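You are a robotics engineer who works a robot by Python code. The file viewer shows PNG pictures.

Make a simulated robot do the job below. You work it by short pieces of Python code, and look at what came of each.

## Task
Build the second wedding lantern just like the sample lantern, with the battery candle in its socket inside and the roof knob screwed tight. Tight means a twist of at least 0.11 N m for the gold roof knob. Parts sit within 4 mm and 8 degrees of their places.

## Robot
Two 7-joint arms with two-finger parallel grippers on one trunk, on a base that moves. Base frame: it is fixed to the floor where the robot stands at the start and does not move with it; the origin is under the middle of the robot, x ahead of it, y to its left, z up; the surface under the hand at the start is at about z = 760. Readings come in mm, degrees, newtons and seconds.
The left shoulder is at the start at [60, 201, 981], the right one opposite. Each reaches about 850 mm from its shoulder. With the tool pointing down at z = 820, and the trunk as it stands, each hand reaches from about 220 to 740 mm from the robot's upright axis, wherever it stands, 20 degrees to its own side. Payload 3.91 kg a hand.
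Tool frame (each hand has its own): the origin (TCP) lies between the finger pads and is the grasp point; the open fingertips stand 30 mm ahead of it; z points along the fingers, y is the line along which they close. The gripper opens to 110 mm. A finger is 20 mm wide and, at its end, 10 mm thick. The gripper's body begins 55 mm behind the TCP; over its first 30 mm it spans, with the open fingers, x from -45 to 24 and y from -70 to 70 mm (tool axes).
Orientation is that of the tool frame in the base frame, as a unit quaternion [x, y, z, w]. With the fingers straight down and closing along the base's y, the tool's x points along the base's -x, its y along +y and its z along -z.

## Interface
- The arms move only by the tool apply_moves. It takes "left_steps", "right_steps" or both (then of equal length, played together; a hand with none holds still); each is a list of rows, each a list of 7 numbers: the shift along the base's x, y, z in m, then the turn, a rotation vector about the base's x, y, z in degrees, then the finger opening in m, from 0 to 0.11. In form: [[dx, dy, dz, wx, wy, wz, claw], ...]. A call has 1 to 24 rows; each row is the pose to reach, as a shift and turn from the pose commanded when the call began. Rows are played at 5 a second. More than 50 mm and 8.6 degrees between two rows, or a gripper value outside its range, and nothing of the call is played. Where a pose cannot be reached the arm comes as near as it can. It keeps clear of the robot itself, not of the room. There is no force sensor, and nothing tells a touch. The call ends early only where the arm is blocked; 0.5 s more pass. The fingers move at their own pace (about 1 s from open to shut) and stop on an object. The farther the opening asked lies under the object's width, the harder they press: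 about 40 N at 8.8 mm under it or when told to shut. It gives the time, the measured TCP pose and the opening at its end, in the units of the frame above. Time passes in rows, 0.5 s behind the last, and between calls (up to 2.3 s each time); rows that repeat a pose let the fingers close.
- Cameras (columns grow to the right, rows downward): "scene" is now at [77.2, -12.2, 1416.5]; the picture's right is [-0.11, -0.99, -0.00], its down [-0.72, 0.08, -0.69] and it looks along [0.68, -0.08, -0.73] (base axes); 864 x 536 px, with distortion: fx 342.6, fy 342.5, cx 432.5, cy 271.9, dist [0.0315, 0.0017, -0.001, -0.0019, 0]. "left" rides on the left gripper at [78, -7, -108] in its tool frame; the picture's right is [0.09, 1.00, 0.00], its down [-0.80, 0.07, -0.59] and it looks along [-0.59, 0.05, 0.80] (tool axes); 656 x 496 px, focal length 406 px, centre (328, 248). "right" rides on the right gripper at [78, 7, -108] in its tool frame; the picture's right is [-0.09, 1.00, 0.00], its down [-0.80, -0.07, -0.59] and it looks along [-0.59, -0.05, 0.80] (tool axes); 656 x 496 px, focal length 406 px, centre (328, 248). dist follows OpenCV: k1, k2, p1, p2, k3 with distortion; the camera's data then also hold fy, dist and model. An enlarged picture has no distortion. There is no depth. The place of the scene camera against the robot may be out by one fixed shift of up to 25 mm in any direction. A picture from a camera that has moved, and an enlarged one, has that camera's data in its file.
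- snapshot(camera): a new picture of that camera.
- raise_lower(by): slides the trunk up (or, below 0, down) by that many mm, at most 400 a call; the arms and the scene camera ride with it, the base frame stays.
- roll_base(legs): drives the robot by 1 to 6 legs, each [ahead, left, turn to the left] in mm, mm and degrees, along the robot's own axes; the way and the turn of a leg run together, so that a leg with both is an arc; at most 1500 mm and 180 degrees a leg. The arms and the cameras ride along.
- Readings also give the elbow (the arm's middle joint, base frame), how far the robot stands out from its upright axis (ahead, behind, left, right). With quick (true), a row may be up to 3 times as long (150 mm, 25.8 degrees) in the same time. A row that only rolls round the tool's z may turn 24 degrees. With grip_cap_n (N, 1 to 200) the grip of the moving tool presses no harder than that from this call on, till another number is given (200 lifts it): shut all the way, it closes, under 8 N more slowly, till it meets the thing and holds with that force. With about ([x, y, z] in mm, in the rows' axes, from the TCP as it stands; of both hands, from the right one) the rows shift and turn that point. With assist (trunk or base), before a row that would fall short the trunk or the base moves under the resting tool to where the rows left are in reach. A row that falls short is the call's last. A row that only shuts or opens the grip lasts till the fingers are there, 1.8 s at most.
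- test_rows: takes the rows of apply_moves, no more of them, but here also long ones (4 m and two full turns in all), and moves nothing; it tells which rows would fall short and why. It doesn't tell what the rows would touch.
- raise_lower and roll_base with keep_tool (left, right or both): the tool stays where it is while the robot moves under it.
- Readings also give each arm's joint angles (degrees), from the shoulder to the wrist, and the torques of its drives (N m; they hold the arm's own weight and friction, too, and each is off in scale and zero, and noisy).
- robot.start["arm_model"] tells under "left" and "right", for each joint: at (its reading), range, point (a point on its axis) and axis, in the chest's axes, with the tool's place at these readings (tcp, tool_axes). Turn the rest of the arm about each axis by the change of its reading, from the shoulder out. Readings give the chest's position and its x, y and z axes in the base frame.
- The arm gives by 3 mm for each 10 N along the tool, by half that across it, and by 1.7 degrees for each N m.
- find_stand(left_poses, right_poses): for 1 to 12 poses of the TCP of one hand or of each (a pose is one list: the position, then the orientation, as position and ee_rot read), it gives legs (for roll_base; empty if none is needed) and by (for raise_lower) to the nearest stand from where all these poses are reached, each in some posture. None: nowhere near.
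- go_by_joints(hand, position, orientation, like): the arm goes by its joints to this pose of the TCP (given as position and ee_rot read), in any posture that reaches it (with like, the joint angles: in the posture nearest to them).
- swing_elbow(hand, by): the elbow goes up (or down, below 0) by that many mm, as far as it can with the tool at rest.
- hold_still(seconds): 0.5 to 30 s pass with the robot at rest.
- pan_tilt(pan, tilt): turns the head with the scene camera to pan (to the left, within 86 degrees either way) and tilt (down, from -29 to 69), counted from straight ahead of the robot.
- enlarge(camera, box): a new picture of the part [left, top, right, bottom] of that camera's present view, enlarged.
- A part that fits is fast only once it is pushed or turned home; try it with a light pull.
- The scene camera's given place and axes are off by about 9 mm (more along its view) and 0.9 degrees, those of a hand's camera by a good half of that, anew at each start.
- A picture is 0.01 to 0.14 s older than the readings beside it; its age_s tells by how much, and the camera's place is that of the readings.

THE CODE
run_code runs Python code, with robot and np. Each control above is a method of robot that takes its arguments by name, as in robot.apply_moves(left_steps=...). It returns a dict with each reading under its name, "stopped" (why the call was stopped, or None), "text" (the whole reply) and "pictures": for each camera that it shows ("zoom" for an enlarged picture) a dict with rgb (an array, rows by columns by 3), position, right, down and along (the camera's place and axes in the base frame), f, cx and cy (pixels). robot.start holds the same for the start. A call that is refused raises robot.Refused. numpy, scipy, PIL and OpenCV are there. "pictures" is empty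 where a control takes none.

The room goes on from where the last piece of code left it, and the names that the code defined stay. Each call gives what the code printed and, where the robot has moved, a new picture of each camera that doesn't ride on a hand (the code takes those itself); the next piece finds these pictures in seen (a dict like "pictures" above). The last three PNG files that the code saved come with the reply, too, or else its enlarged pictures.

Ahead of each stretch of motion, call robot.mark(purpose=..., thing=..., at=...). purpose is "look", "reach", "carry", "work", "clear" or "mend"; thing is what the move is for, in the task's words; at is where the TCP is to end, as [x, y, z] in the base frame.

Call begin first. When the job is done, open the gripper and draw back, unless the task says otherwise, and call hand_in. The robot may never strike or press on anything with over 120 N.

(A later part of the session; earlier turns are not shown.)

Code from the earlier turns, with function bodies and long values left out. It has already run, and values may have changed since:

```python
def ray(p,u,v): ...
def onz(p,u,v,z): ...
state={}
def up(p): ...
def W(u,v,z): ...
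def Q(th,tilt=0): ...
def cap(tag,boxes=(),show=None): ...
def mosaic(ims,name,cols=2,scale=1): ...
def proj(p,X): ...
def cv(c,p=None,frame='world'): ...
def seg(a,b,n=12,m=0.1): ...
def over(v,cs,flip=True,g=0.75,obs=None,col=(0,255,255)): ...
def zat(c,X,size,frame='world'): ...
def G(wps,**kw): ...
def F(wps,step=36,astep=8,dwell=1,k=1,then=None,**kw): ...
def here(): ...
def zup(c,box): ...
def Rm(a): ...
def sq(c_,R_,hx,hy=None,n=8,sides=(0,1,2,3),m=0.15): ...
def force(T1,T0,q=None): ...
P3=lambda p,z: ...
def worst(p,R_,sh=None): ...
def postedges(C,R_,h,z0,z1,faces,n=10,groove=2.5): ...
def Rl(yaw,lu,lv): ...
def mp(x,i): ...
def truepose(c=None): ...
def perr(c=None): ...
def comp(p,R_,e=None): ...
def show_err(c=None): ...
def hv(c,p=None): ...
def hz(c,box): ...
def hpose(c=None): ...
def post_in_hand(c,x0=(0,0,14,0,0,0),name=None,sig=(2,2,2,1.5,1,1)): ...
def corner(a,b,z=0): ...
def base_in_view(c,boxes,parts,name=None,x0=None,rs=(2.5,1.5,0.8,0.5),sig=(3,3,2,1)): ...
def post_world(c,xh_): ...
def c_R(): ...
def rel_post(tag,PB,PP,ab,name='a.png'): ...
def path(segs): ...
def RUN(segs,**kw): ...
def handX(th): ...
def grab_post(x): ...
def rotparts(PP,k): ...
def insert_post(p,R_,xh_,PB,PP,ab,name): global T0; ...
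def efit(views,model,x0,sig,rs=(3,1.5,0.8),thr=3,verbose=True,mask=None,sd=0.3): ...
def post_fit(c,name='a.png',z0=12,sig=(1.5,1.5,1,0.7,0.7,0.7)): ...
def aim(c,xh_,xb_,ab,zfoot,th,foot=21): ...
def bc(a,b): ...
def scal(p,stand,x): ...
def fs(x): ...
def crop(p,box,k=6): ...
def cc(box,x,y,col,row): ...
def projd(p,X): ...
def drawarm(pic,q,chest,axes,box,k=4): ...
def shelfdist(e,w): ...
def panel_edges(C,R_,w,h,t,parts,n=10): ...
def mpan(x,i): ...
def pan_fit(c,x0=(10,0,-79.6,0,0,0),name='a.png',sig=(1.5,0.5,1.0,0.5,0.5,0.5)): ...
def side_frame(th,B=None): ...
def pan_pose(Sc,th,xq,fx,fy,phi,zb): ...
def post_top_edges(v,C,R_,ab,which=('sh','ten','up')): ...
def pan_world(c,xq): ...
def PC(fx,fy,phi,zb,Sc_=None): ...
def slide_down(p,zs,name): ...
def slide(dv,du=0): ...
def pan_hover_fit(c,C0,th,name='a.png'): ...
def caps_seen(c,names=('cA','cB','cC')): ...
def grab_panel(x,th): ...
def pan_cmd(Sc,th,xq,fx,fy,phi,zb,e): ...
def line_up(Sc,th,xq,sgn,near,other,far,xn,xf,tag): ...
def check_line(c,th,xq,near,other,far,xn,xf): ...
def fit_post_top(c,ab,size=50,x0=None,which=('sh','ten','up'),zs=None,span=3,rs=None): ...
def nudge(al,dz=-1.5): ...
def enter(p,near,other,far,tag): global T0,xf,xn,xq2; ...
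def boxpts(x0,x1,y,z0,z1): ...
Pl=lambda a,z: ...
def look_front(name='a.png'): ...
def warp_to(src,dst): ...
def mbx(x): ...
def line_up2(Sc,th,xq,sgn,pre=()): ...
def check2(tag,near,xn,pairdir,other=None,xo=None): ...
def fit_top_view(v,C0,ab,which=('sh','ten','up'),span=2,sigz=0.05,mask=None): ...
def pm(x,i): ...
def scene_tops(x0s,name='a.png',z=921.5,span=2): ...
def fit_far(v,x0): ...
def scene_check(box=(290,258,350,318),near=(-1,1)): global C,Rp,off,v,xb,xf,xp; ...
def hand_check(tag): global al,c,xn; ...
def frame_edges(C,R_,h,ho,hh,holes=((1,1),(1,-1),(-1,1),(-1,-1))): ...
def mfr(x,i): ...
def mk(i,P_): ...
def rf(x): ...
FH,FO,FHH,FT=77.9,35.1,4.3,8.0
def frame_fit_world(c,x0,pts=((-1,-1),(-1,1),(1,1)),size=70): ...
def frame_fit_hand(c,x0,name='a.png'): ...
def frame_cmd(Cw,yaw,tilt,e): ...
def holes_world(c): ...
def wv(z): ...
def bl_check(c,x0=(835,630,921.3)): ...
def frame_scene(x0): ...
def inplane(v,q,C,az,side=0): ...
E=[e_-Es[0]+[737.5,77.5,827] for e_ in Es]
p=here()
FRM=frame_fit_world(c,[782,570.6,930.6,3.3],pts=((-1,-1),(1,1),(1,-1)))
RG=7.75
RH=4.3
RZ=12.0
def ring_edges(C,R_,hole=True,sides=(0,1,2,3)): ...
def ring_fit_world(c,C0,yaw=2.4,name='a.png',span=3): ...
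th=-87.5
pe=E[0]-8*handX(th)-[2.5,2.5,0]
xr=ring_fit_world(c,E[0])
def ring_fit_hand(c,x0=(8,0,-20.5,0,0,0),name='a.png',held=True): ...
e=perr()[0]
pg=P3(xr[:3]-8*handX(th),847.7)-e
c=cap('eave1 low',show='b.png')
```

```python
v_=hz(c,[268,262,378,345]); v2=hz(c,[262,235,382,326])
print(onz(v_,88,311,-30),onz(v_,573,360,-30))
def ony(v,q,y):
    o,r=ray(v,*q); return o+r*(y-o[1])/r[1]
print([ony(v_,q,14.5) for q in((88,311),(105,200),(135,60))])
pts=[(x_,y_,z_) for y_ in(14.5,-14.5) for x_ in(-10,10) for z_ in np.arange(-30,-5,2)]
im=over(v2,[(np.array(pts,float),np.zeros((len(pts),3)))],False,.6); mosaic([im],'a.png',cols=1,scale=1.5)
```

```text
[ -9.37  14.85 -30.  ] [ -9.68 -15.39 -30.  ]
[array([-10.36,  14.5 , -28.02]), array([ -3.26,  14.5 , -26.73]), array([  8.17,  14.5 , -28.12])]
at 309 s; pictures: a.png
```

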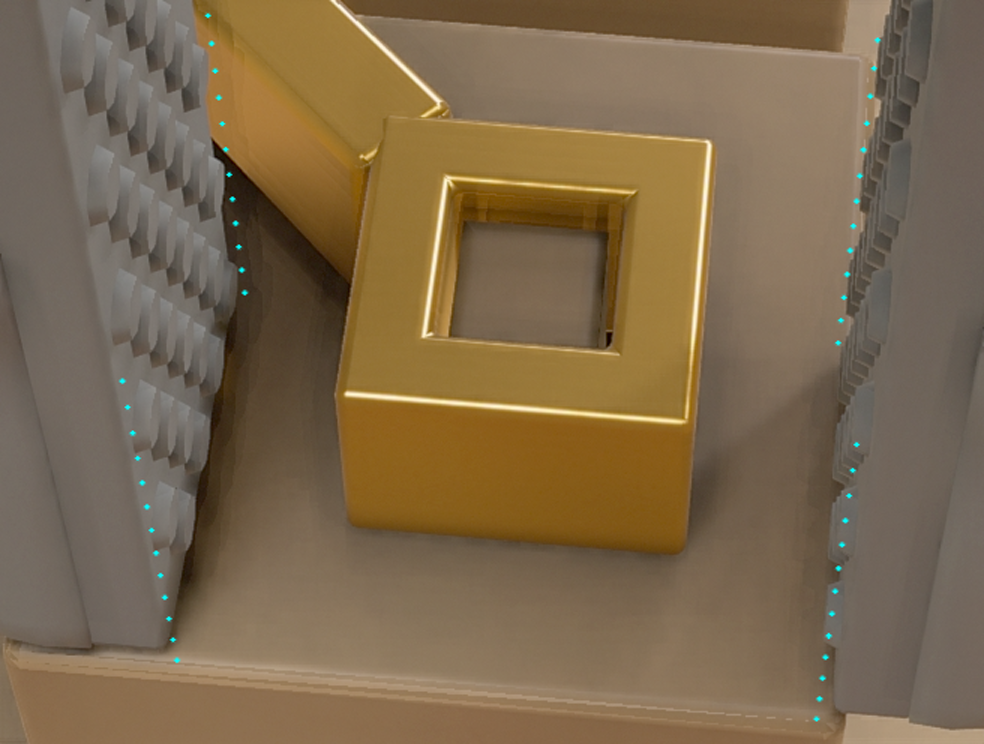

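```python
def ring_fit_hand(c,x0=(7,0,-20.3,0,0,0),name='a.png'):
    v_=hz(c,[268,235,378,318]); 
    def m(x,i):
        C=np.array(x[:3]);R_=Rl(*x[3:6]); P_=lambda a,b,z=0:C+R_@[a,b,z]
        return [seg(P_(-RG,-6),P_(-RG,6),9,.1),seg(P_(RG,-5),P_(RG,2),5,.1),seg(P_(-RG,-6,-RZ),P_(-RG,6,-RZ),9,.1)]+sq(C,R_,RH+.1,n=5,m=.2)
    best=None
    for dx in(-1.5,0,1.5):
        x=efit([v_],m,np.array(x0)+[dx,0,0,0,0,0],[2,.7,0.7,1,1,.3],rs=(1.2,0.6,0.4),thr=1.5,verbose=False); sc=efit.q[0]*efit.q[1]
        if best is None or sc>best[0]: best=(sc,x)
    print('in hand',best)
    if name: mosaic([over(v_,m(best[1],0),False,.8)],name,cols=1)
    return best[1]
G([(None,None,0)],grip_cap_n=40)
T0=np.array(state['left_joint torques'])
robot.mark(purpose='carry',thing='first eave to the back-left tenon',at=list(W(828,629,963)))
p=here(); G([(P3(p,866),None,None,5)])
print(force(state['left_joint torques'],T0))
c=cap('eave1 lifted',show='b.png'); xe=ring_fit_hand(c)
```

```text
t 310.0 at [737.16  82.56 848.  ] ang [-87.58   0.29  -0.21] err [3.23 1.85 1.51] gap 15.3 J [31.4, 36.0, -11.5, 90.2, -13.1, 42.3, -53.6] T [-5.81, -12.99, 1.01, -3.65, 0.0, 0.07, 0.1] elb [ 563.44  201.02 1287.7 ] None
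   shelf clearance of forearm axis 170
t 311.3 at [736.6   83.95 867.2 ] ang [-87.58   0.29  -0.21] err [2.67 3.25 1.2 ] gap 15.3 J [30.7, 33.5, -11.5, 90.2, -13.2, 44.9, -53.6] T [-5.94, -13.25, 0.91, -3.63, -0.14, 0.15, 0.13] elb [ 556.42  207.8  1295.7 ] None
   shelf clearance of forearm axis 164
[-0.33  0.27  0.78]
81 eave1 lifted cam in tool [  77.28   -4.39 -108.29] [  86  996    0 -802   69 -593 -591   52  805] ['stopped', 'text', 'taken', 'pictures']
in hand (np.float64(40.0), array([  6.83,  -0.1 , -20.2 ,   0.04,  -0.32,   0.  ]))
at 311 s; pictures: scene, b.png, a.png
```

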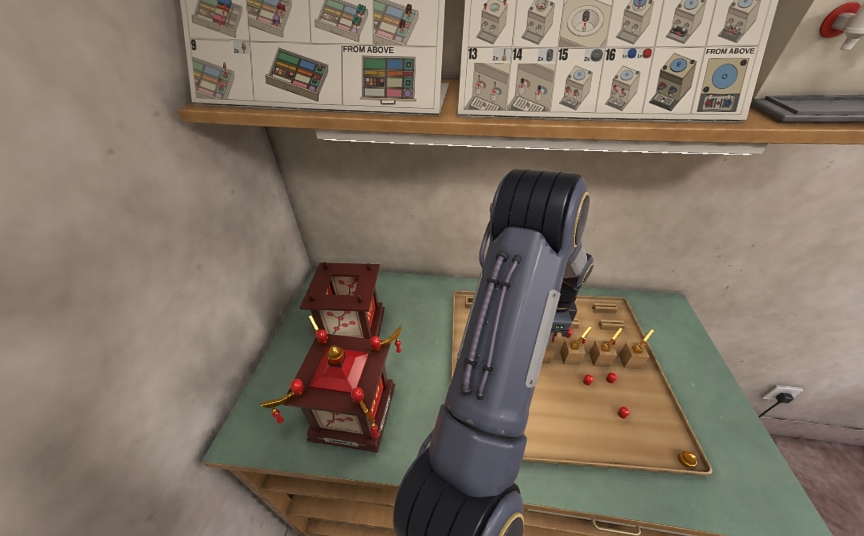

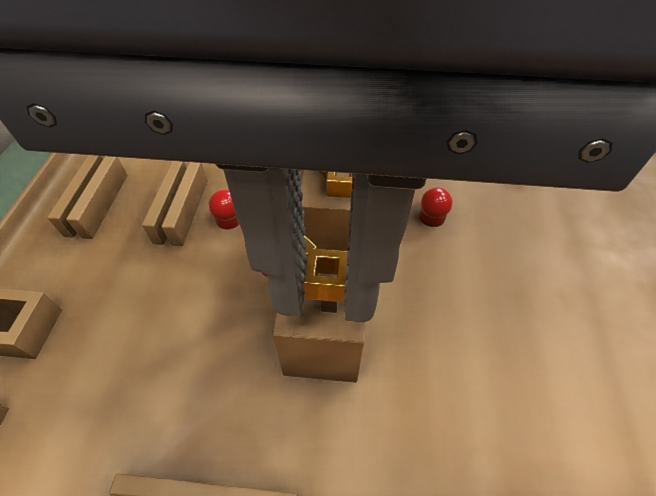

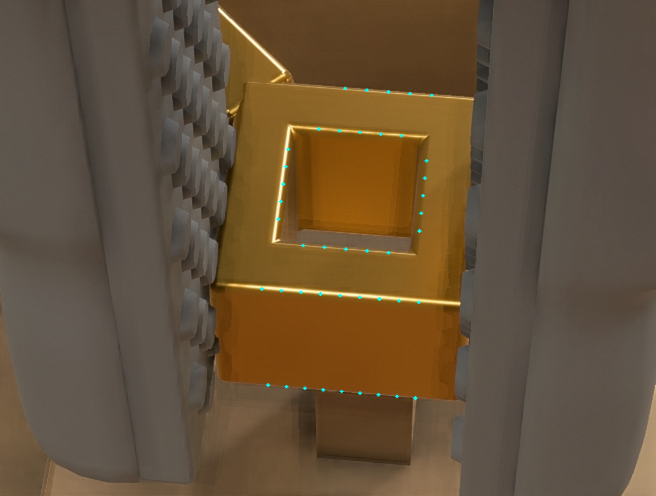

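```python
def tenon(ab,F_=None):
    F_=FRM if F_ is None else F_
    return np.array(F_[:3])+Rm(F_[3])@[55*ab[0]-0.5,55*ab[1]+0.6,0]
def eave_tcp(ab,th,zb,xe,e=np.zeros(3),F_=None):
    return P3(tenon(ab,F_)-Rm(th)@P3(xe[:3],0),zb+RZ-xe[2])-e
th=3.4; e0=np.array([3,2.5,0.8]); p1=eave_tcp((1,1),th,959.5,xe,e0); print(p1)
p=here()
RUN([([((738,95,912),None,None),((800,330,965),Q(-55),None),((826,430,978),Q(-40),None),((829,470,991),Q(-35),None)],32,8,1,0),([((829,560,991),Q(-25),None),(P3(p1,991),Q(th),None)],20,6,1,1)])
c=cap('eave1 over',show='b.png'); print(perr())
xe=ring_fit_hand(c,xe)
```

```text
[824.2  626.81 990.9 ]
31 rows
t 318.9 at [826.82 629.58 990.3 ] ang [ 3.27  0.34 -0.06] err [ 2.62  2.77 -0.7 ] gap 15.2 J [96.0, 47.3, -25.1, 24.9, 24.9, 90.7, -37.5] T [0.96, -17.76, -1.0, -5.17, -0.03, 0.12, 0.1] elb [ 590.89  424.82 1195.7 ] None
   shelf clearance of forearm axis 94
82 eave1 over cam in tool [  77.36   -6.62 -109.34] [  86  996    1 -801   70 -594 -592   51  804] ['stopped', 'text', 'taken', 'pictures']
(array([ 2.69,  2.91, -0.17]), Rotation.from_matrix(array([[ 1.  ,  0.  ,  0.01],
                            [-0.  ,  1.  , -0.  ],
                            [-0.01,  0.  ,  1.  ]])))
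in hand (np.float64(43.0), array([  6.96,   0.24, -20.25,   0.1 ,   0.37,   0.01]))
at 319 s; pictures: scene, b.png, a.png
```

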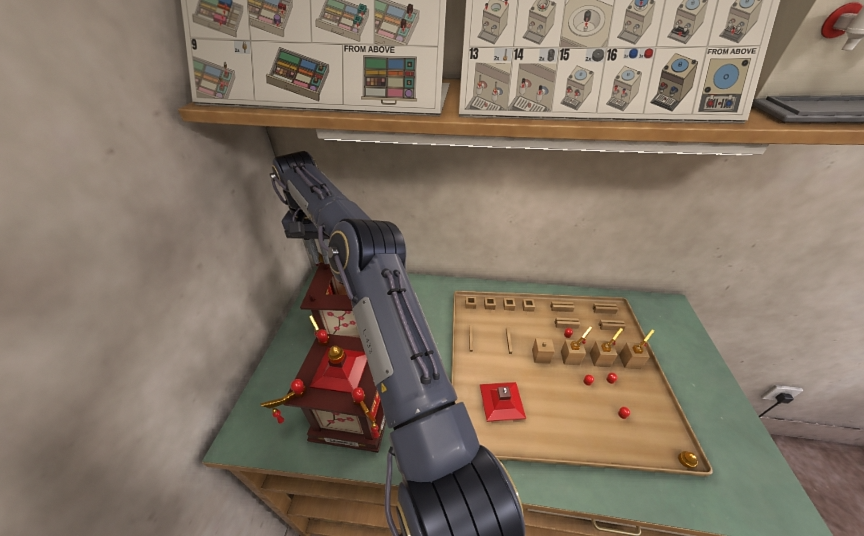

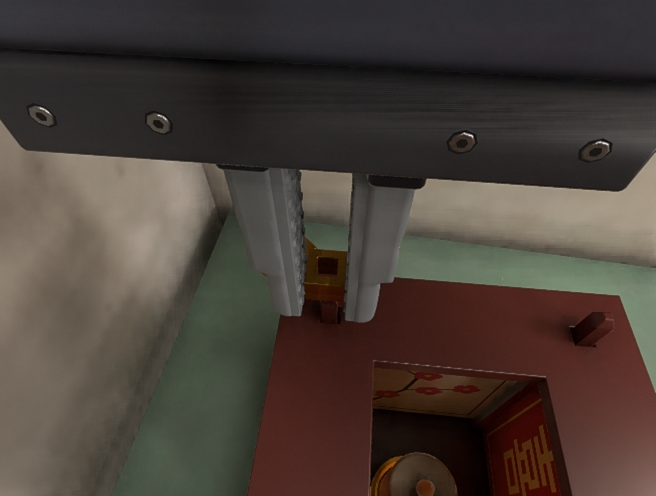

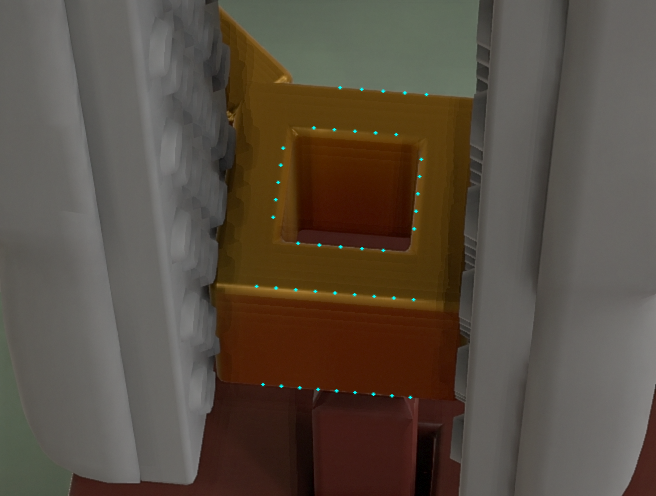

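```python
def free_px(q,gap):
    x_,y_=q[:,0],q[:,1]; w=gap/2
    top=y_>165+(x_-0)*0.062
    xl=306-2.75*(w-7.6)*1.0-35-(320-y_)*0.36-8; xr=346+2.75*(w-7.6)+35+(320-y_)*0.33+8
    return top&~((y_<330)&(x_>xl)&(x_<xr))&(x_>5)&(x_<651)&(y_<491)
def frame_now(c,x0,name='a.png',inner=True,extra=None):
    vfull=up(cv(c)); x0=np.array(x0,float)
    m=lambda x,i: sq(np.array(x[:3]),Rm(x[3]),FH,n=50,m=.02)+(sq(np.array(x[:3]),Rm(x[3]),FO,n=24,m=.05) if inner else [])
    mk=lambda i,P_: free_px(proj(vfull,P_),c['gap'])
    vs=[zup(c,b) for b in([0,165,328,413],[328,165,656,413],[0,248,328,496],[328,248,656,496])]
    best=None
    for du in(-2,0,2):
        for dv in(-2,0,2):
            x=efit(vs,m,x0+[du,dv,0,0],[3,3,1,1],rs=(1.5,0.8,0.5),thr=1.2,verbose=False,mask=mk); sc=efit.q[0]*efit.q[1]
            if best is None or sc>best[0]: best=(sc,x)
    print('frame',best); x=best[1]
    if name: mosaic([over(v_,m(x,0),False,.6) for v_ in vs],name,cols=2,scale=0.8)
    return x
def tenon_now(c,ab,F_,th):
    v_=wv(hz(c,[275,280,385,363])); T_=tenon(ab,F_); R_=Rm(F_[3]+90*round((th-F_[3])/90))
    def m(x,i):
        P_=lambda a,b,z:np.array([x[0],x[1],T_[2]])+R_@[a,b,z]
        return [seg(P_(-3.5,b,0.5),P_(-3.5,b,11),10,.05) for b in(-3.5,3.5)]+[seg(P_(-3.5,-3.5,0),P_(-3.5,3.5,0),6,.15)]
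    x=efit([v_],m,T_[:2],[0.5,0.7],rs=(0.8,0.4),thr=0.8); return x,over(v_,m(x,0),False,.5)
def ring_off(c,ab,th,F0):
    F_=frame_now(c,F0); tx,im=tenon_now(c,ab,F_,th); mosaic([im],'c.png',cols=1)
    t,Rh=hpose(c); Rb=t+Rh@(xe[:3]-[0,0,RZ])
    print('ring bottom',Rb,'tenon',tenon(ab,F_),tx,'ring - tenon',Rb[:2]-tx,'height over frame',Rb[2]-F_[2],'yaw',np.degrees(np.arctan2(Rh[1,0],Rh[0,0]))-F_[3]); return F_,Rb[:2]-tx,Rb[2]-F_[2]
F1,d,hh=ring_off(c,(1,1),th,FRM)
```

```text
frame (np.float64(191.0), array([782.41, 570.04, 930.89,   3.36]))
fit [833.18 628.82] n 26 inl 1.00 med 0.17
ring bottom [833.61 630.3  958.53] tenon [833.55 628.74 930.89] [833.18 628.82] ring - tenon [0.43 1.48] height over frame 27.64418444195121 yaw -0.13426207246986044
at 319 s; pictures: a.png, c.png
```

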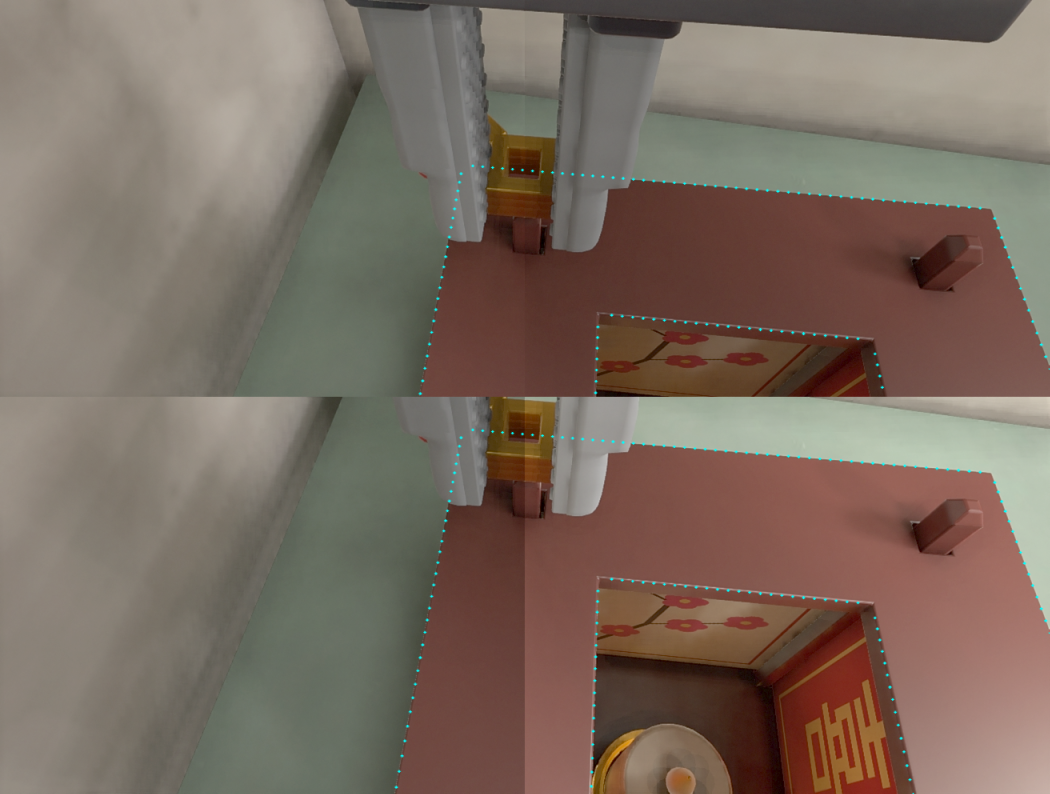

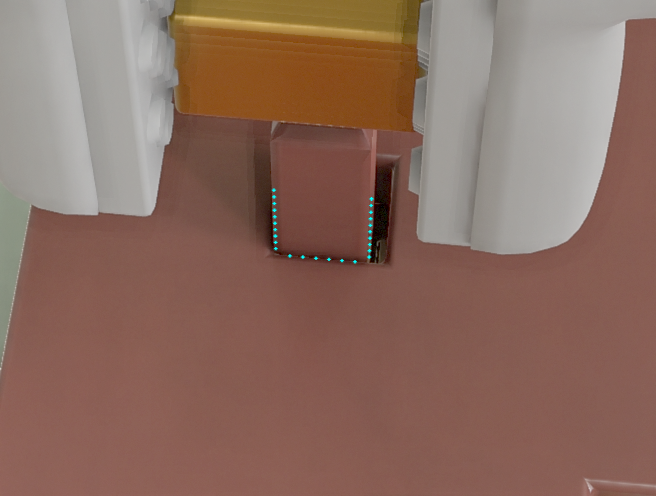

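```python
def eave_down(d,hh,name):
    global T0
    T0=np.array(state['left_joint torques']); p=here()-P3(d,0); zs=here()[2]-hh
    robot.mark(purpose='work',thing=name+' onto its tenon',at=list(W(p[0],p[1],zs)))
    G([(P3(p,zs+24),None,None,2),(P3(p,zs+14),None,None,3.4),(P3(p,zs+3),None,None,4),(P3(p,zs-3),None,None,3),(None,None,None)])
    print('push',force(state['left_joint torques'],T0)); return zs
zs=eave_down(np.array([0.4,1.2]),hh,'first eave')
c=cap('eave1 seated',show='b.png'); xe2=ring_fit_hand(c,xe,'c.png'); F2=frame_now(c,F1,None); t,Rh=hpose(c); print('ring top over frame',(t+Rh@xe2[:3])[2]-F2[2])
```

```text
t 321.2 at [827.16 628.74 962.3 ] ang [ 3.04  0.34 -0.06] err [3.35 3.13 1.94] gap 15.2 J [95.0, 47.8, -25.0, 29.3, 24.7, 86.0, -38.4] T [1.47, -17.16, -1.01, -4.92, 0.01, 0.08, 0.03] elb [ 592.81  423.54 1192.7 ] None
   shelf clearance of forearm axis 113
push [-0.11  0.73 -0.99]
83 eave1 seated cam in tool [  76.92   -4.67 -108.04] [  90  996   -1 -801   72 -595 -592   54  804] ['stopped', 'text', 'taken', 'pictures']
in hand (np.float64(40.0), array([  6.97,   0.22, -20.25,   0.19,   0.4 ,   0.02]))
frame (np.float64(173.0), array([782.36, 571.09, 930.5 ,   3.31]))
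ring top over frame 11.384882762020993
at 321 s; pictures: scene, b.png, c.png
```

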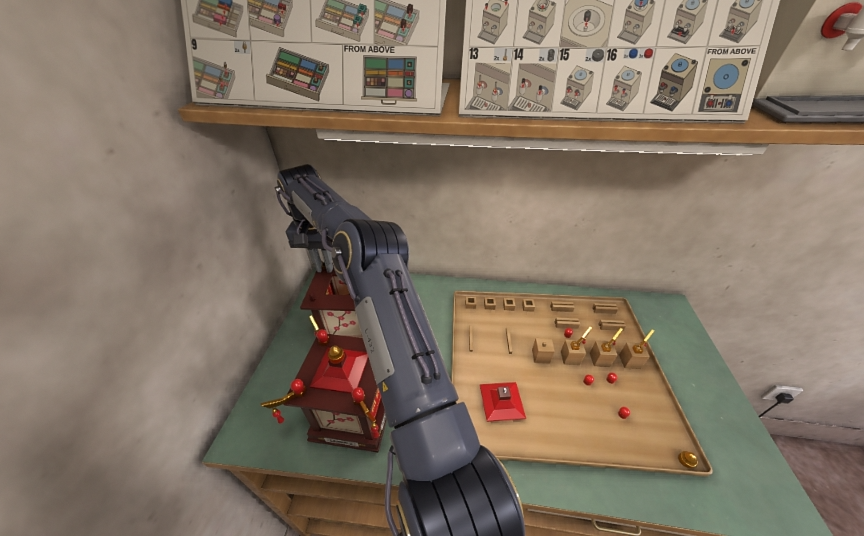

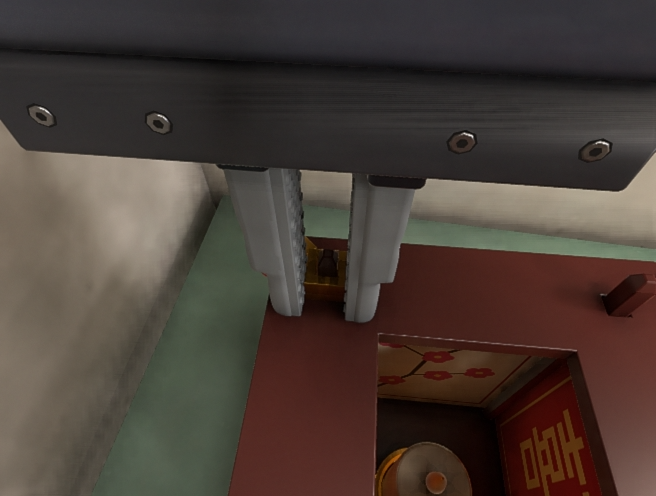

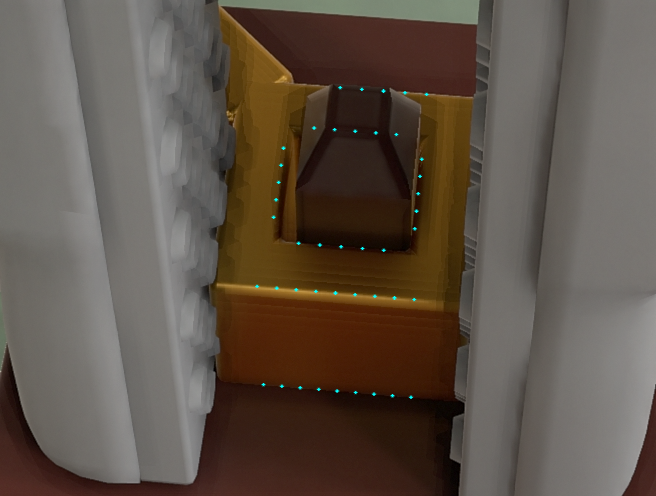

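```python
def eave_release():
    p=here(); robot.mark(purpose='clear',thing='eave',at=list(W(p[0],p[1],992)))
    return [([(p+[0,0,1.5],None,26),(None,None,None)],8,8,0,0),([(P3(p,975),None,None,7),(P3(p,992),None,None,17)],17,8,0,0)]
RUN(eave_release())
c=cap('eave1 done',show='c.png')
th=-87.5; pe=E[1]+[0.5,-1.5,0]-7.5*handX(th)-[3,3,0]
robot.mark(purpose='reach',thing='second eave',at=list(W(pe[0],pe[1],847.5)))
F([((795,560,992),None,None),((775,440,985),Q(-20),28),((745,120,915),Q(-80),28),(P3(pe,878),Q(th),28)],step=38)
c=cap('eave2 hover',show='b.png'); print(perr()[0])
xr=ring_fit_world(c,E[1]+[0.5,-1.5,0])
```

```text
5 rows
t 322.7 at [827.23 629.64 991.7 ] ang [ 3.16  0.34 -0.06] err [ 3.43  4.02 -0.3 ] gap 26.2 J [96.2, 47.5, -24.7, 24.0, 24.7, 91.2, -37.2] T [0.39, -18.04, -0.93, -4.74, 0.02, 0.07, 0.09] elb [ 590.19  429.81 1194.6 ] None
   shelf clearance of forearm axis 93
84 eave1 done cam in tool [  76.55   -8.19 -109.24] [  89  996    2 -801   73 -594 -592   52  805] ['stopped', 'text', 'taken', 'pictures']
t 327.4 at [740.29  10.9  879.  ] ang [-87.83   0.07  -0.09] err [4.1  2.48 1.  ] gap 28.1 J [25.6, 38.6, -8.5, 80.7, -15.1, 51.2, -45.8] T [-6.83, -13.8, 1.4, -4.09, 0.03, 0.01, 0.14] elb [ 559.91  175.38 1279.6 ] None
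   shelf clearance of forearm axis 162
85 eave2 hover cam in tool [  77.63   -5.53 -108.3 ] [  88  996   -2 -801   69 -594 -592   53  804] ['stopped', 'text', 'taken', 'pictures']
[4.86 2.59 1.01]
ring (np.float64(44.0), array([740.26,   4.53, 827.  ,   2.43]))
at 327 s; pictures: scene, c.png, b.png, a.png
```

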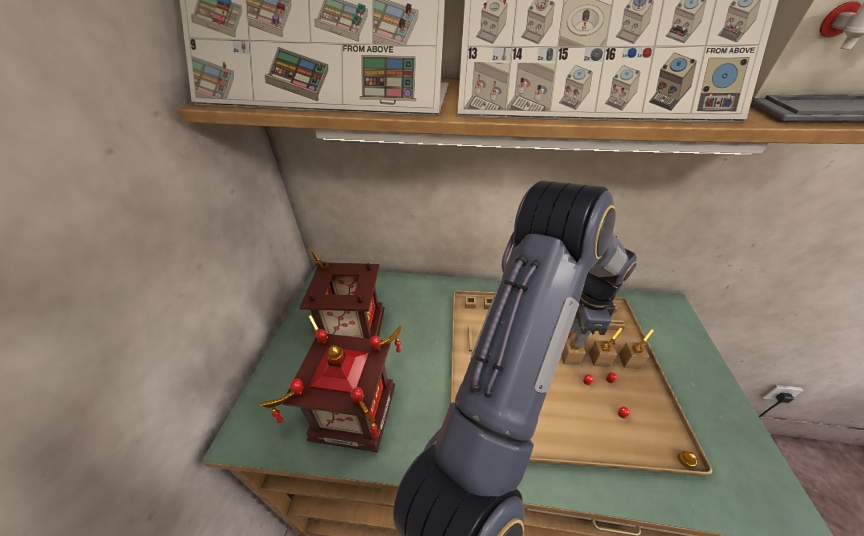

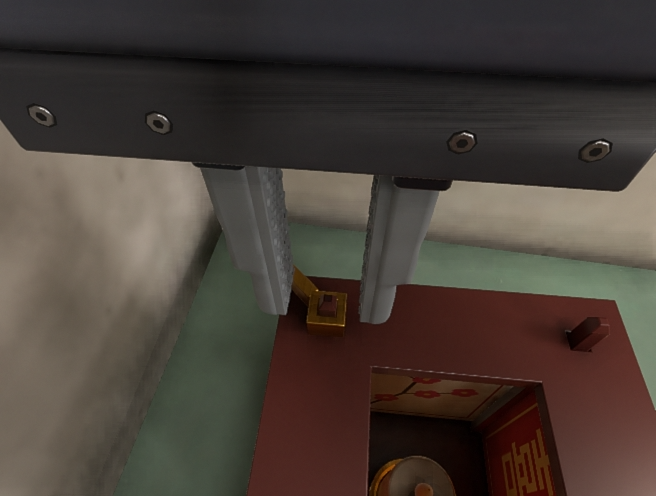

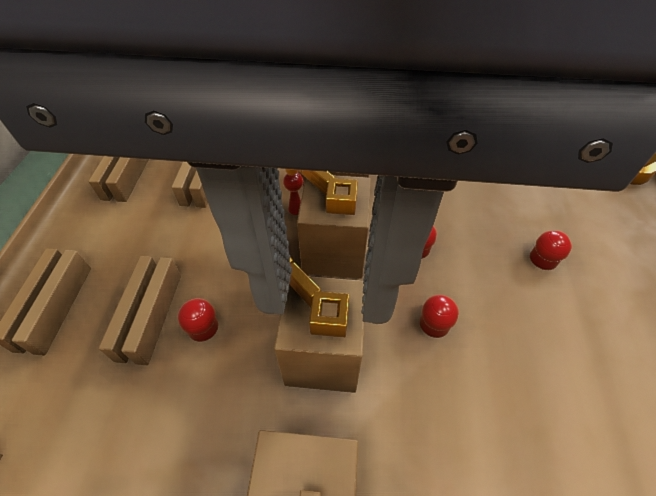

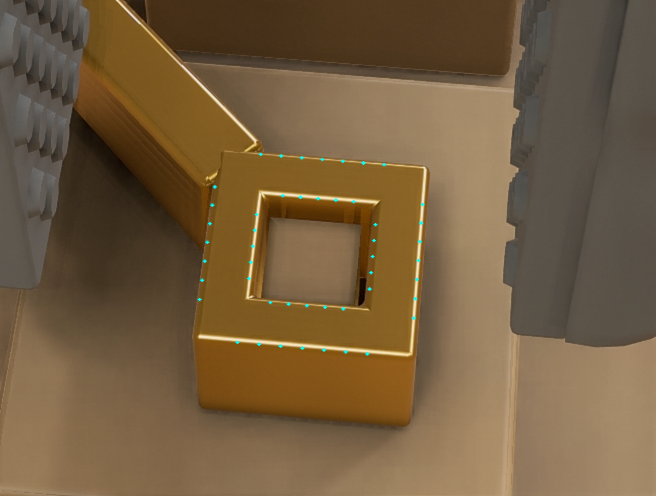

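```python
def eave_pick(xr,th,tag):
    global xe,c
    e=perr()[0]; pg=P3(xr[:3]-8.4*handX(th),847.7)-e
    G([(P3(pg,858),None,None,10),(pg,None,None,5),(None,None,None)])
    c=cap(tag,show='b.png'); xe=ring_fit_hand(c,(7.3,0,-20.3,0,0,0))
    if 6.3<xe[0]<9.2 and abs(xe[1])<1.6:
        G([(None,None,0)],grip_cap_n=40); return True
    print('CHECK'); return False
ok=eave_pick(xr,th,'eave2 low')
```

```text
t 329.1 at [737.64  10.81 847.9 ] ang [-87.83   0.09   0.07] err [2.6  0.47 1.21] gap 28.1 J [26.4, 41.6, -8.7, 81.7, -15.3, 47.0, -45.4] T [-6.73, -14.43, 1.27, -3.58, 0.02, 0.06, 0.08] elb [ 569.09  167.52 1264.6 ] None
   shelf clearance of forearm axis 174
86 eave2 low cam in tool [  78.76   -5.19 -107.68] [  89  996    1 -801   72 -595 -593   52  804] ['stopped', 'text', 'taken', 'pictures']
in hand (np.float64(37.0), array([  7.21,   0.84, -20.57,   0.03,  -0.14,   0.  ]))
t 329.8 at [737.9   11.23 848.1 ] ang [-87.83   0.09   0.07] err [2.86 0.9  1.41] gap 15.4 J [26.4, 41.6, -8.7, 81.8, -15.4, 47.0, -45.4] T [-7.67, -13.72, 1.57, -3.04, 0.17, 0.18, 0.12] elb [ 567.51  164.73 1270.5 ] None
   shelf clearance of forearm axis 174
at 330 s; pictures: scene, b.png, a.png
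```

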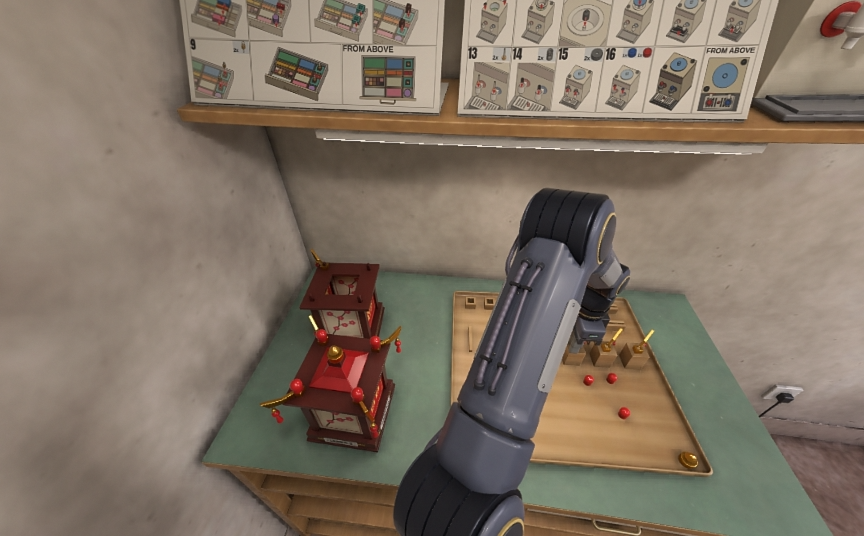

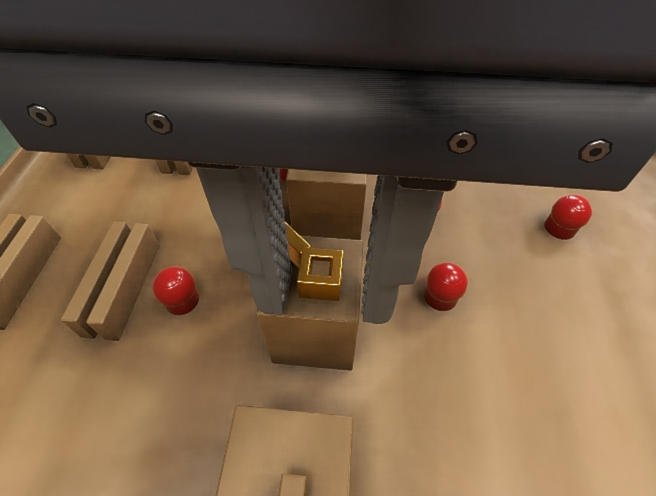

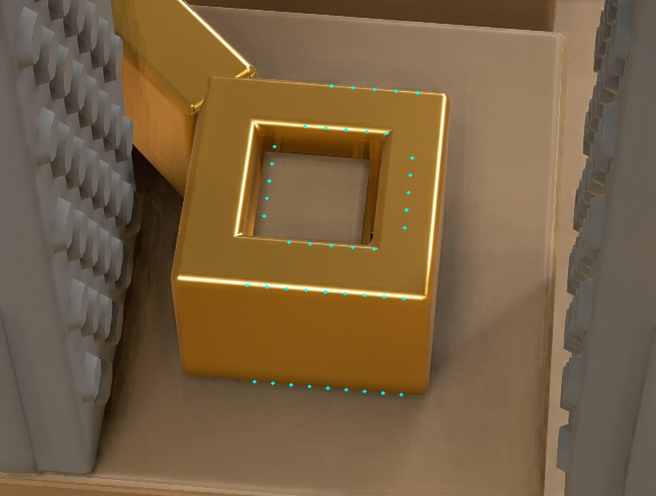

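```python
def ring_fit_hand(c,x0=(7,0,-20.3,0,0,0),name='a.png',free=False):
    v_=hz(c,[268,235,378,318]); 
    def m(x,i):
        C=np.array(x[:3]);R_=Rl(*x[3:6]); P_=lambda a,b,z=0:C+R_@[a,b,z]
        return [seg(P_(-RG,-6),P_(-RG,6),9,.1),seg(P_(RG,-5),P_(RG,2),5,.1),seg(P_(-RG,-6,-RZ),P_(-RG,6,-RZ),9,.1)]+sq(C,R_,RH+.1,n=5,m=.2)+([seg(P_(-RG,b),P_(3,b),9) for b in(-RG,RG)] if free else [])
    best=None
    for dx in(-1.5,0,1.5):
      for dy in((-3,-1.5,0,1.5,3) if free else (0,)):
        x=efit([v_],m,np.array(x0)+[dx,dy,0,0,0,0],[2,2 if free else .2,0.7,1,1,.3],rs=(1.2,0.6,0.4),thr=1.5,verbose=False); sc=efit.q[0]*efit.q[1]
        if best is None or sc>best[0]: best=(sc,x)
    print('in hand',best)
    if name: mosaic([over(v_,m(best[1],0),False,.8)],name,cols=1)
    return best[1]
xe=np.array([7.2,0,-20.4,0,0,0])
th=93.4; p1=eave_tcp((-1,1),th,959.5,xe,np.array([3,2.5,0.5])); print(p1,worst((735,450,1017),Q(0)),worst((730,560,1017),Q(0)))
robot.mark(purpose='carry',thing='second eave to the front-left tenon',at=list(W(p1[0],p1[1],963)))
p=here()+[1.5,0,0]
RUN([([(P3(p,866),None,None)],5,8,0,0),([((740,25,915),None,None),((742,300,1000),Q(20),None),((738,440,1017),Q(75),None)],32,8.3,1,0),([((732,560,1017),Q(th),None),(P3(p1,1015),None,None),(P3(p1,1003),None,None)],22,6,1,0),([(p1,None,None)],7,6,0,1)])
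c=cap('eave2 over',show='b.png'); print(perr()[0])
xe=ring_fit_hand(c,xe,None); F1,d,hh=ring_off(c,(-1,1),th,FRM)
```

```text
[721.65 613.36 991.4 ] (478, 74) (525, 78)
43 rows
t 339.4 at [723.69 616.01 991.5 ] ang [93.25  0.16 -0.03] err [2.04 2.64 0.1 ] gap 15.3 J [81.4, 30.9, -46.6, 65.4, 33.1, 75.4, 34.5] T [0.33, -14.25, -2.99, -4.56, 0.08, 0.04, 0.16] elb [ 567.72  361.05 1280.5 ] None
   shelf clearance of forearm axis 110
87 eave2 over cam in tool [  77.23   -8.14 -109.48] [  88  996    1 -802   71 -593 -591   51  805] ['stopped', 'text', 'taken', 'pictures']
[2.65 2.79 0.68]
in hand (np.float64(29.0), array([  7.47,  -0.02, -20.49,   0.04,  -0.99,   0.01]))
frame (np.float64(182.0), array([781.55, 571.07, 930.75,   3.52]))
fit [723.   622.99] n 22 inl 0.91 med 0.04
ring bottom [723.95 623.47 959.56] tenon [722.74 623.15 930.75] [723.   622.99] ring - tenon [0.94 0.48] height over frame 28.80365000616132 yaw 89.71086908017148
at 339 s; pictures: scene, b.png, a.png, c.png
```

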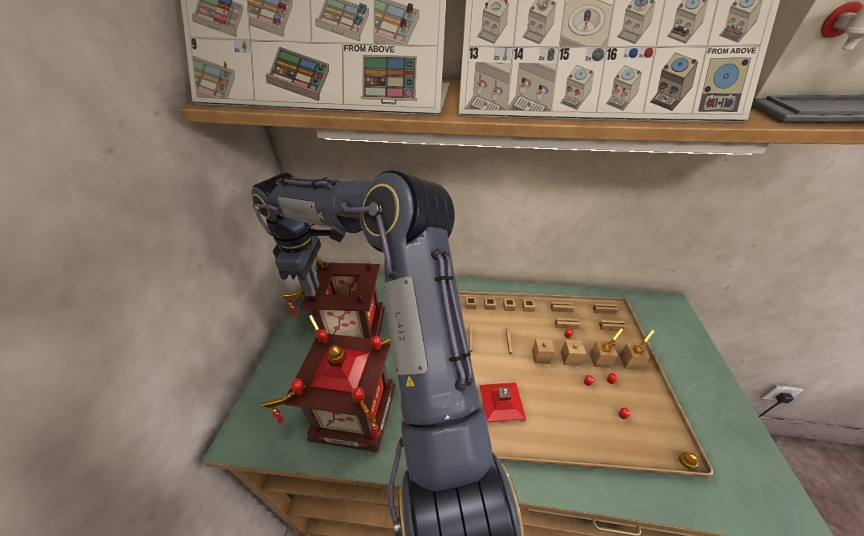

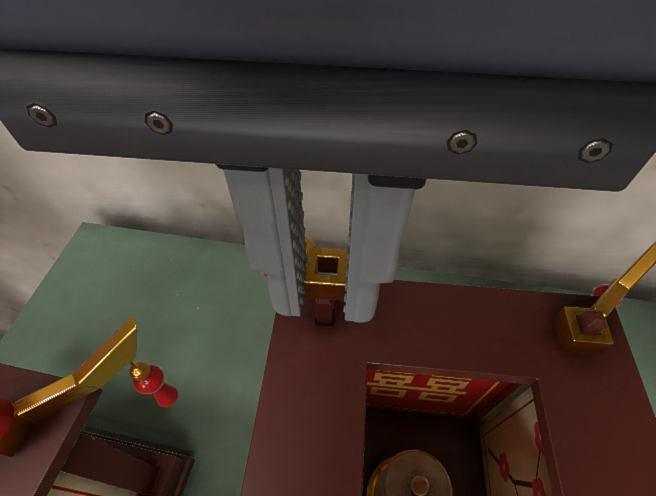

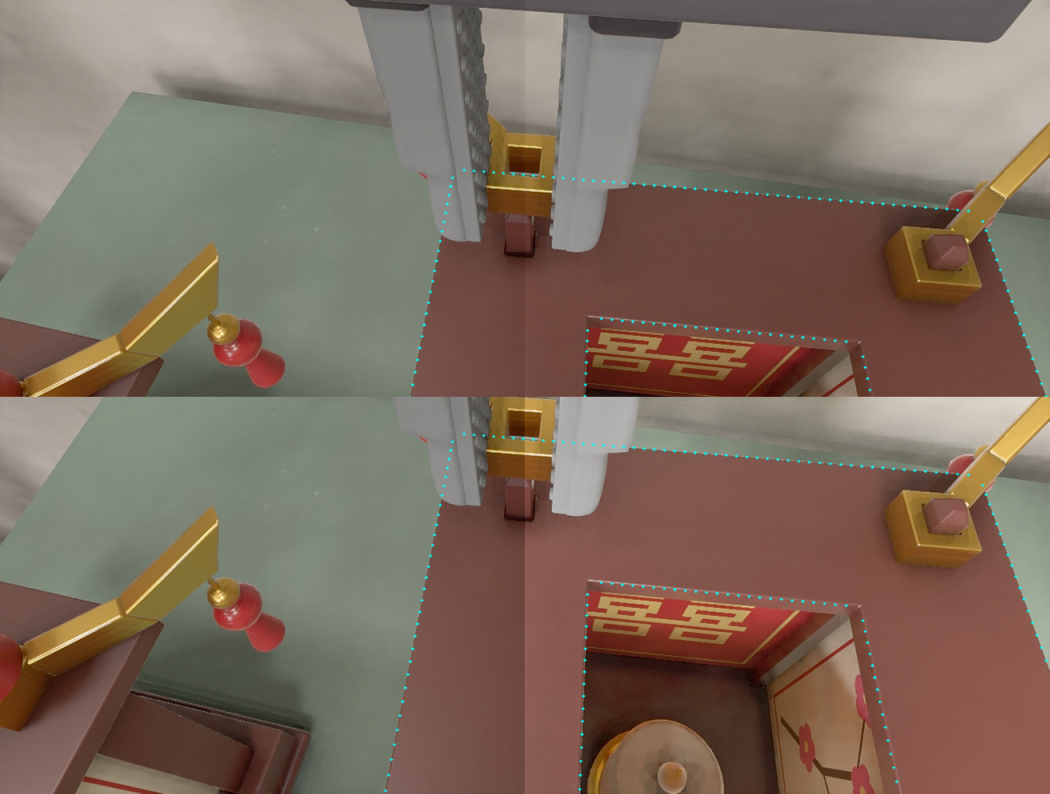

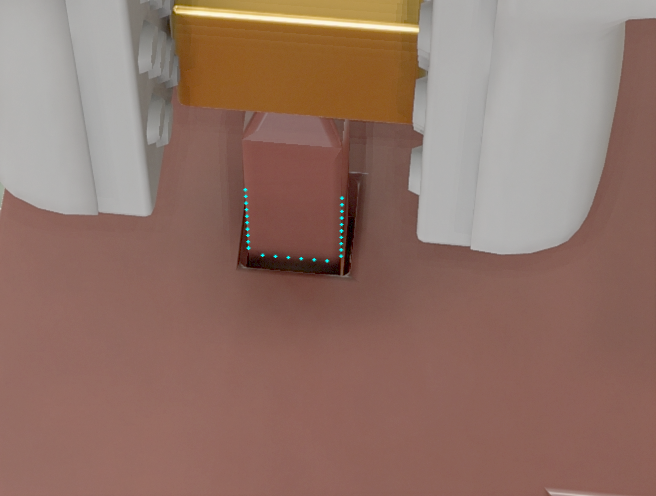

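```python
zs=eave_down(d,hh+0.7,'second eave')
def eave_seat(tag):
    global c
    c=cap(tag,show='b.png'); xe2=ring_fit_hand(c,xe,'c.png'); F2=frame_now(c,F1,None); t,Rh=hpose(c); h_=(t+Rh@xe2[:3])[2]-F2[2]; print('ring top over frame',h_); return h_
h_=eave_seat('eave2 seated')
```

```text
t 341.9 at [722.74 615.41 962.7 ] ang [93.41 -0.09 -0.07] err [2.03 2.53 3.8 ] gap 15.3 J [81.5, 32.9, -45.6, 67.7, 34.3, 71.4, 33.6] T [-0.5, -12.65, -2.31, -2.81, -0.05, 0.02, 0.15] elb [ 574.07  359.71 1266.9 ] None
   shelf clearance of forearm axis 127
push [-1.29 -2.   -3.21]
88 eave2 seated cam in tool [  78.42   -9.4  -107.62] [  87  996   -1 -803   69 -592 -590   52  806] ['stopped', 'text', 'taken', 'pictures']
in hand (np.float64(35.0), array([  7.23,   0.11, -20.08,   0.26,  -1.29,   0.02]))
frame (np.float64(155.0), array([781.51, 571.03, 930.14,   3.29]))
ring top over frame 12.099408925689772
at 342 s; pictures: scene, b.png, c.png
```

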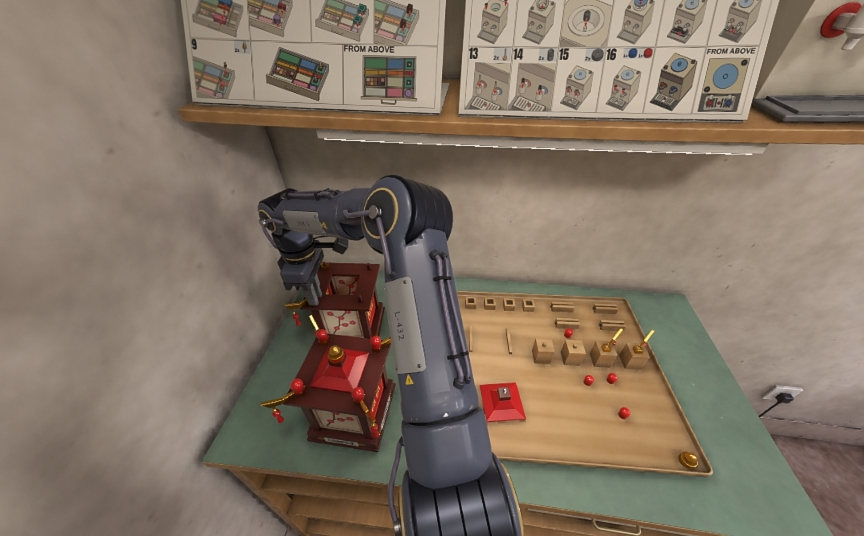

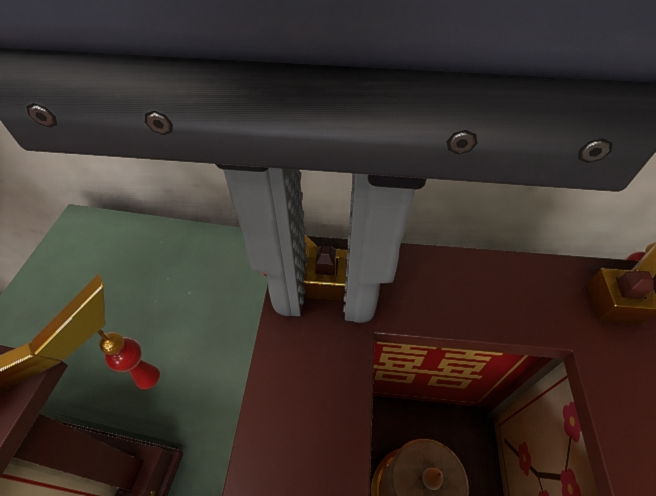

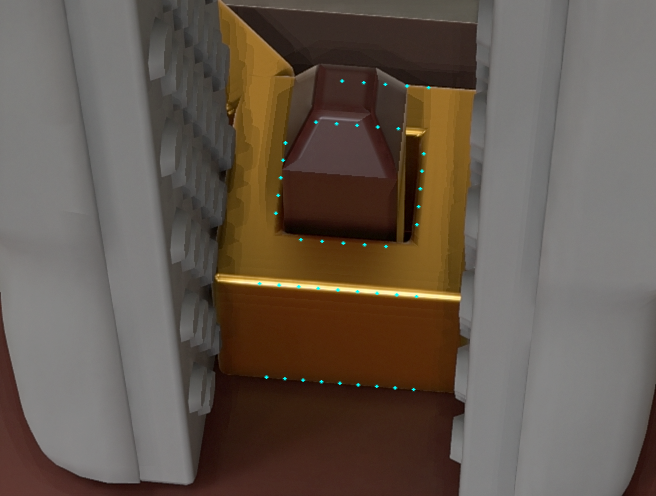

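```python
th=2.5; E3=E[2]+[0.8,-1,0]; pe=E3-7.5*handX(th)-[3,2,0]
rel=eave_release(); RUN(rel)
robot.mark(purpose='reach',thing='third eave',at=list(W(pe[0],pe[1],847.5)))
F([((745,540,995),Q(80),None),((755,400,985),Q(55),28),((738,50,915),Q(8),28),(P3(pe,878),Q(th),28)],step=38)
c=cap('eave3 hover',show='b.png'); print(perr()[0])
xr=ring_fit_world(c,E3)
```

```text
6 rows
t 343.5 at [722.78 613.71 992.8 ] ang [93.41 -0.09 -0.07] err [2.07 0.82 0.8 ] gap 25.8 J [81.1, 30.4, -46.5, 66.0, 32.6, 75.0, 34.6] T [1.1, -13.99, -3.06, -4.68, 0.06, 0.13, 0.12] elb [ 564.45  356.3  1281.1 ] None
   shelf clearance of forearm axis 110
t 349.4 at [735.24 -65.33 881.1 ] ang [2.57 0.49 0.15] err [3.18 4.51 3.1 ] gap 27.9 J [11.7, 47.9, -22.6, 68.8, -1.4, 56.9, 42.5] T [-7.5, -14.44, 0.25, -4.76, 0.05, 0.14, 0.04] elb [ 537.61  106.46 1257.4 ] None
   shelf clearance of forearm axis 176
89 eave3 hover cam in tool [  76.89   -6.62 -108.16] [  89  996   -2 -801   71 -595 -593   55  804] ['stopped', 'text', 'taken', 'pictures']
[3.48 4.8  3.06]
ring (np.float64(41.0), array([743.65, -65.95, 827.02,   1.17]))
at 349 s; pictures: scene, b.png, a.png
```

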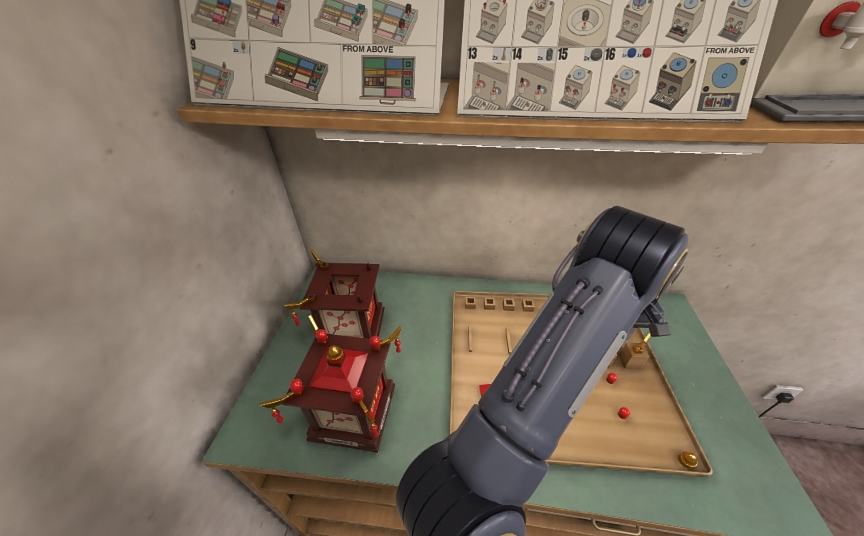

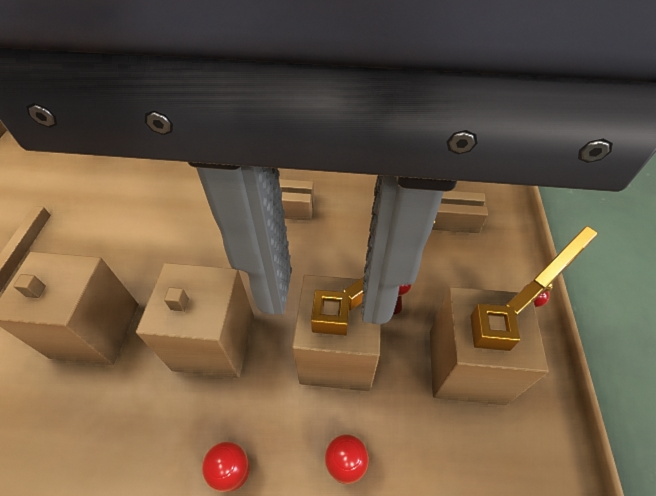

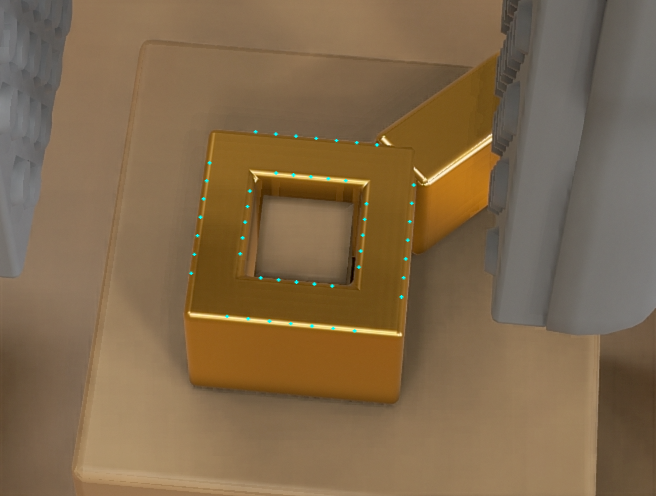

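```python
def eave_pick(xr,th,tag):
    global xe,c
    e=perr()[0]; dz=np.clip(e[2]-1,-2,2)*0.7; pg=P3(xr[:3]-(8.4+0.55*dz)*handX(th)-e,846.7-0.3*(e[2]-1))
    G([(P3(pg,858),None,None,10),(pg,None,None,5),(None,None,None)])
    c=cap(tag,show='b.png'); xe=ring_fit_hand(c,(7.3,0,-20.3,0,0,0),free=True)
    if 5<xe[0]<10.5 and abs(xe[1])<3.5:
        d=Rm(th)@[np.clip(xe[0],-9,7)-7+np.clip(xe[0],8,99)-8,xe[1],0]
        if np.linalg.norm(d)>0.9: G([(here()+d,None,None),(None,None,0)],grip_cap_n=40)
        else: G([(None,None,0)],grip_cap_n=40)
        return True
    print('CHECK'); return False
c89=c; r4=ring_fit_world(c,E[3]+[1.5,0,0],name=None)
ok=eave_pick(xr,th,'eave3 low')
```

```text
ring (np.float64(44.0), array([ 746.72, -138.46,  827.03,    2.6 ]))
Traceback (most recent call last):
  File "code171", line 12, in <module>
    c89=c; r4=ring_fit_world(c,E[3]+[1.5,0,0],name=None)
              ~~~~~~~~~~~~~~^^^^^^^^^^^^^^^^^^^^^^^^^^^^
  File "code159", line 10, in ring_fit_world
    print('ring',best); mosaic([over(v_,m(best[1],0),False,.8)],name,cols=1); return best[1]
                        ~~~~~~^^^^^^^^^^^^^^^^^^^^^^^^^^^^^^^^^^^^^^^^^^^^^^
  File "code20", line 8, in mosaic
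    Image.fromarray(M).save(name)
    ~~~~~~~~~~~~~~~~~~~~~~~^^^^^^
ValueError: unknown file extension:
at 349 s; pictures: 761_zoom.png
```

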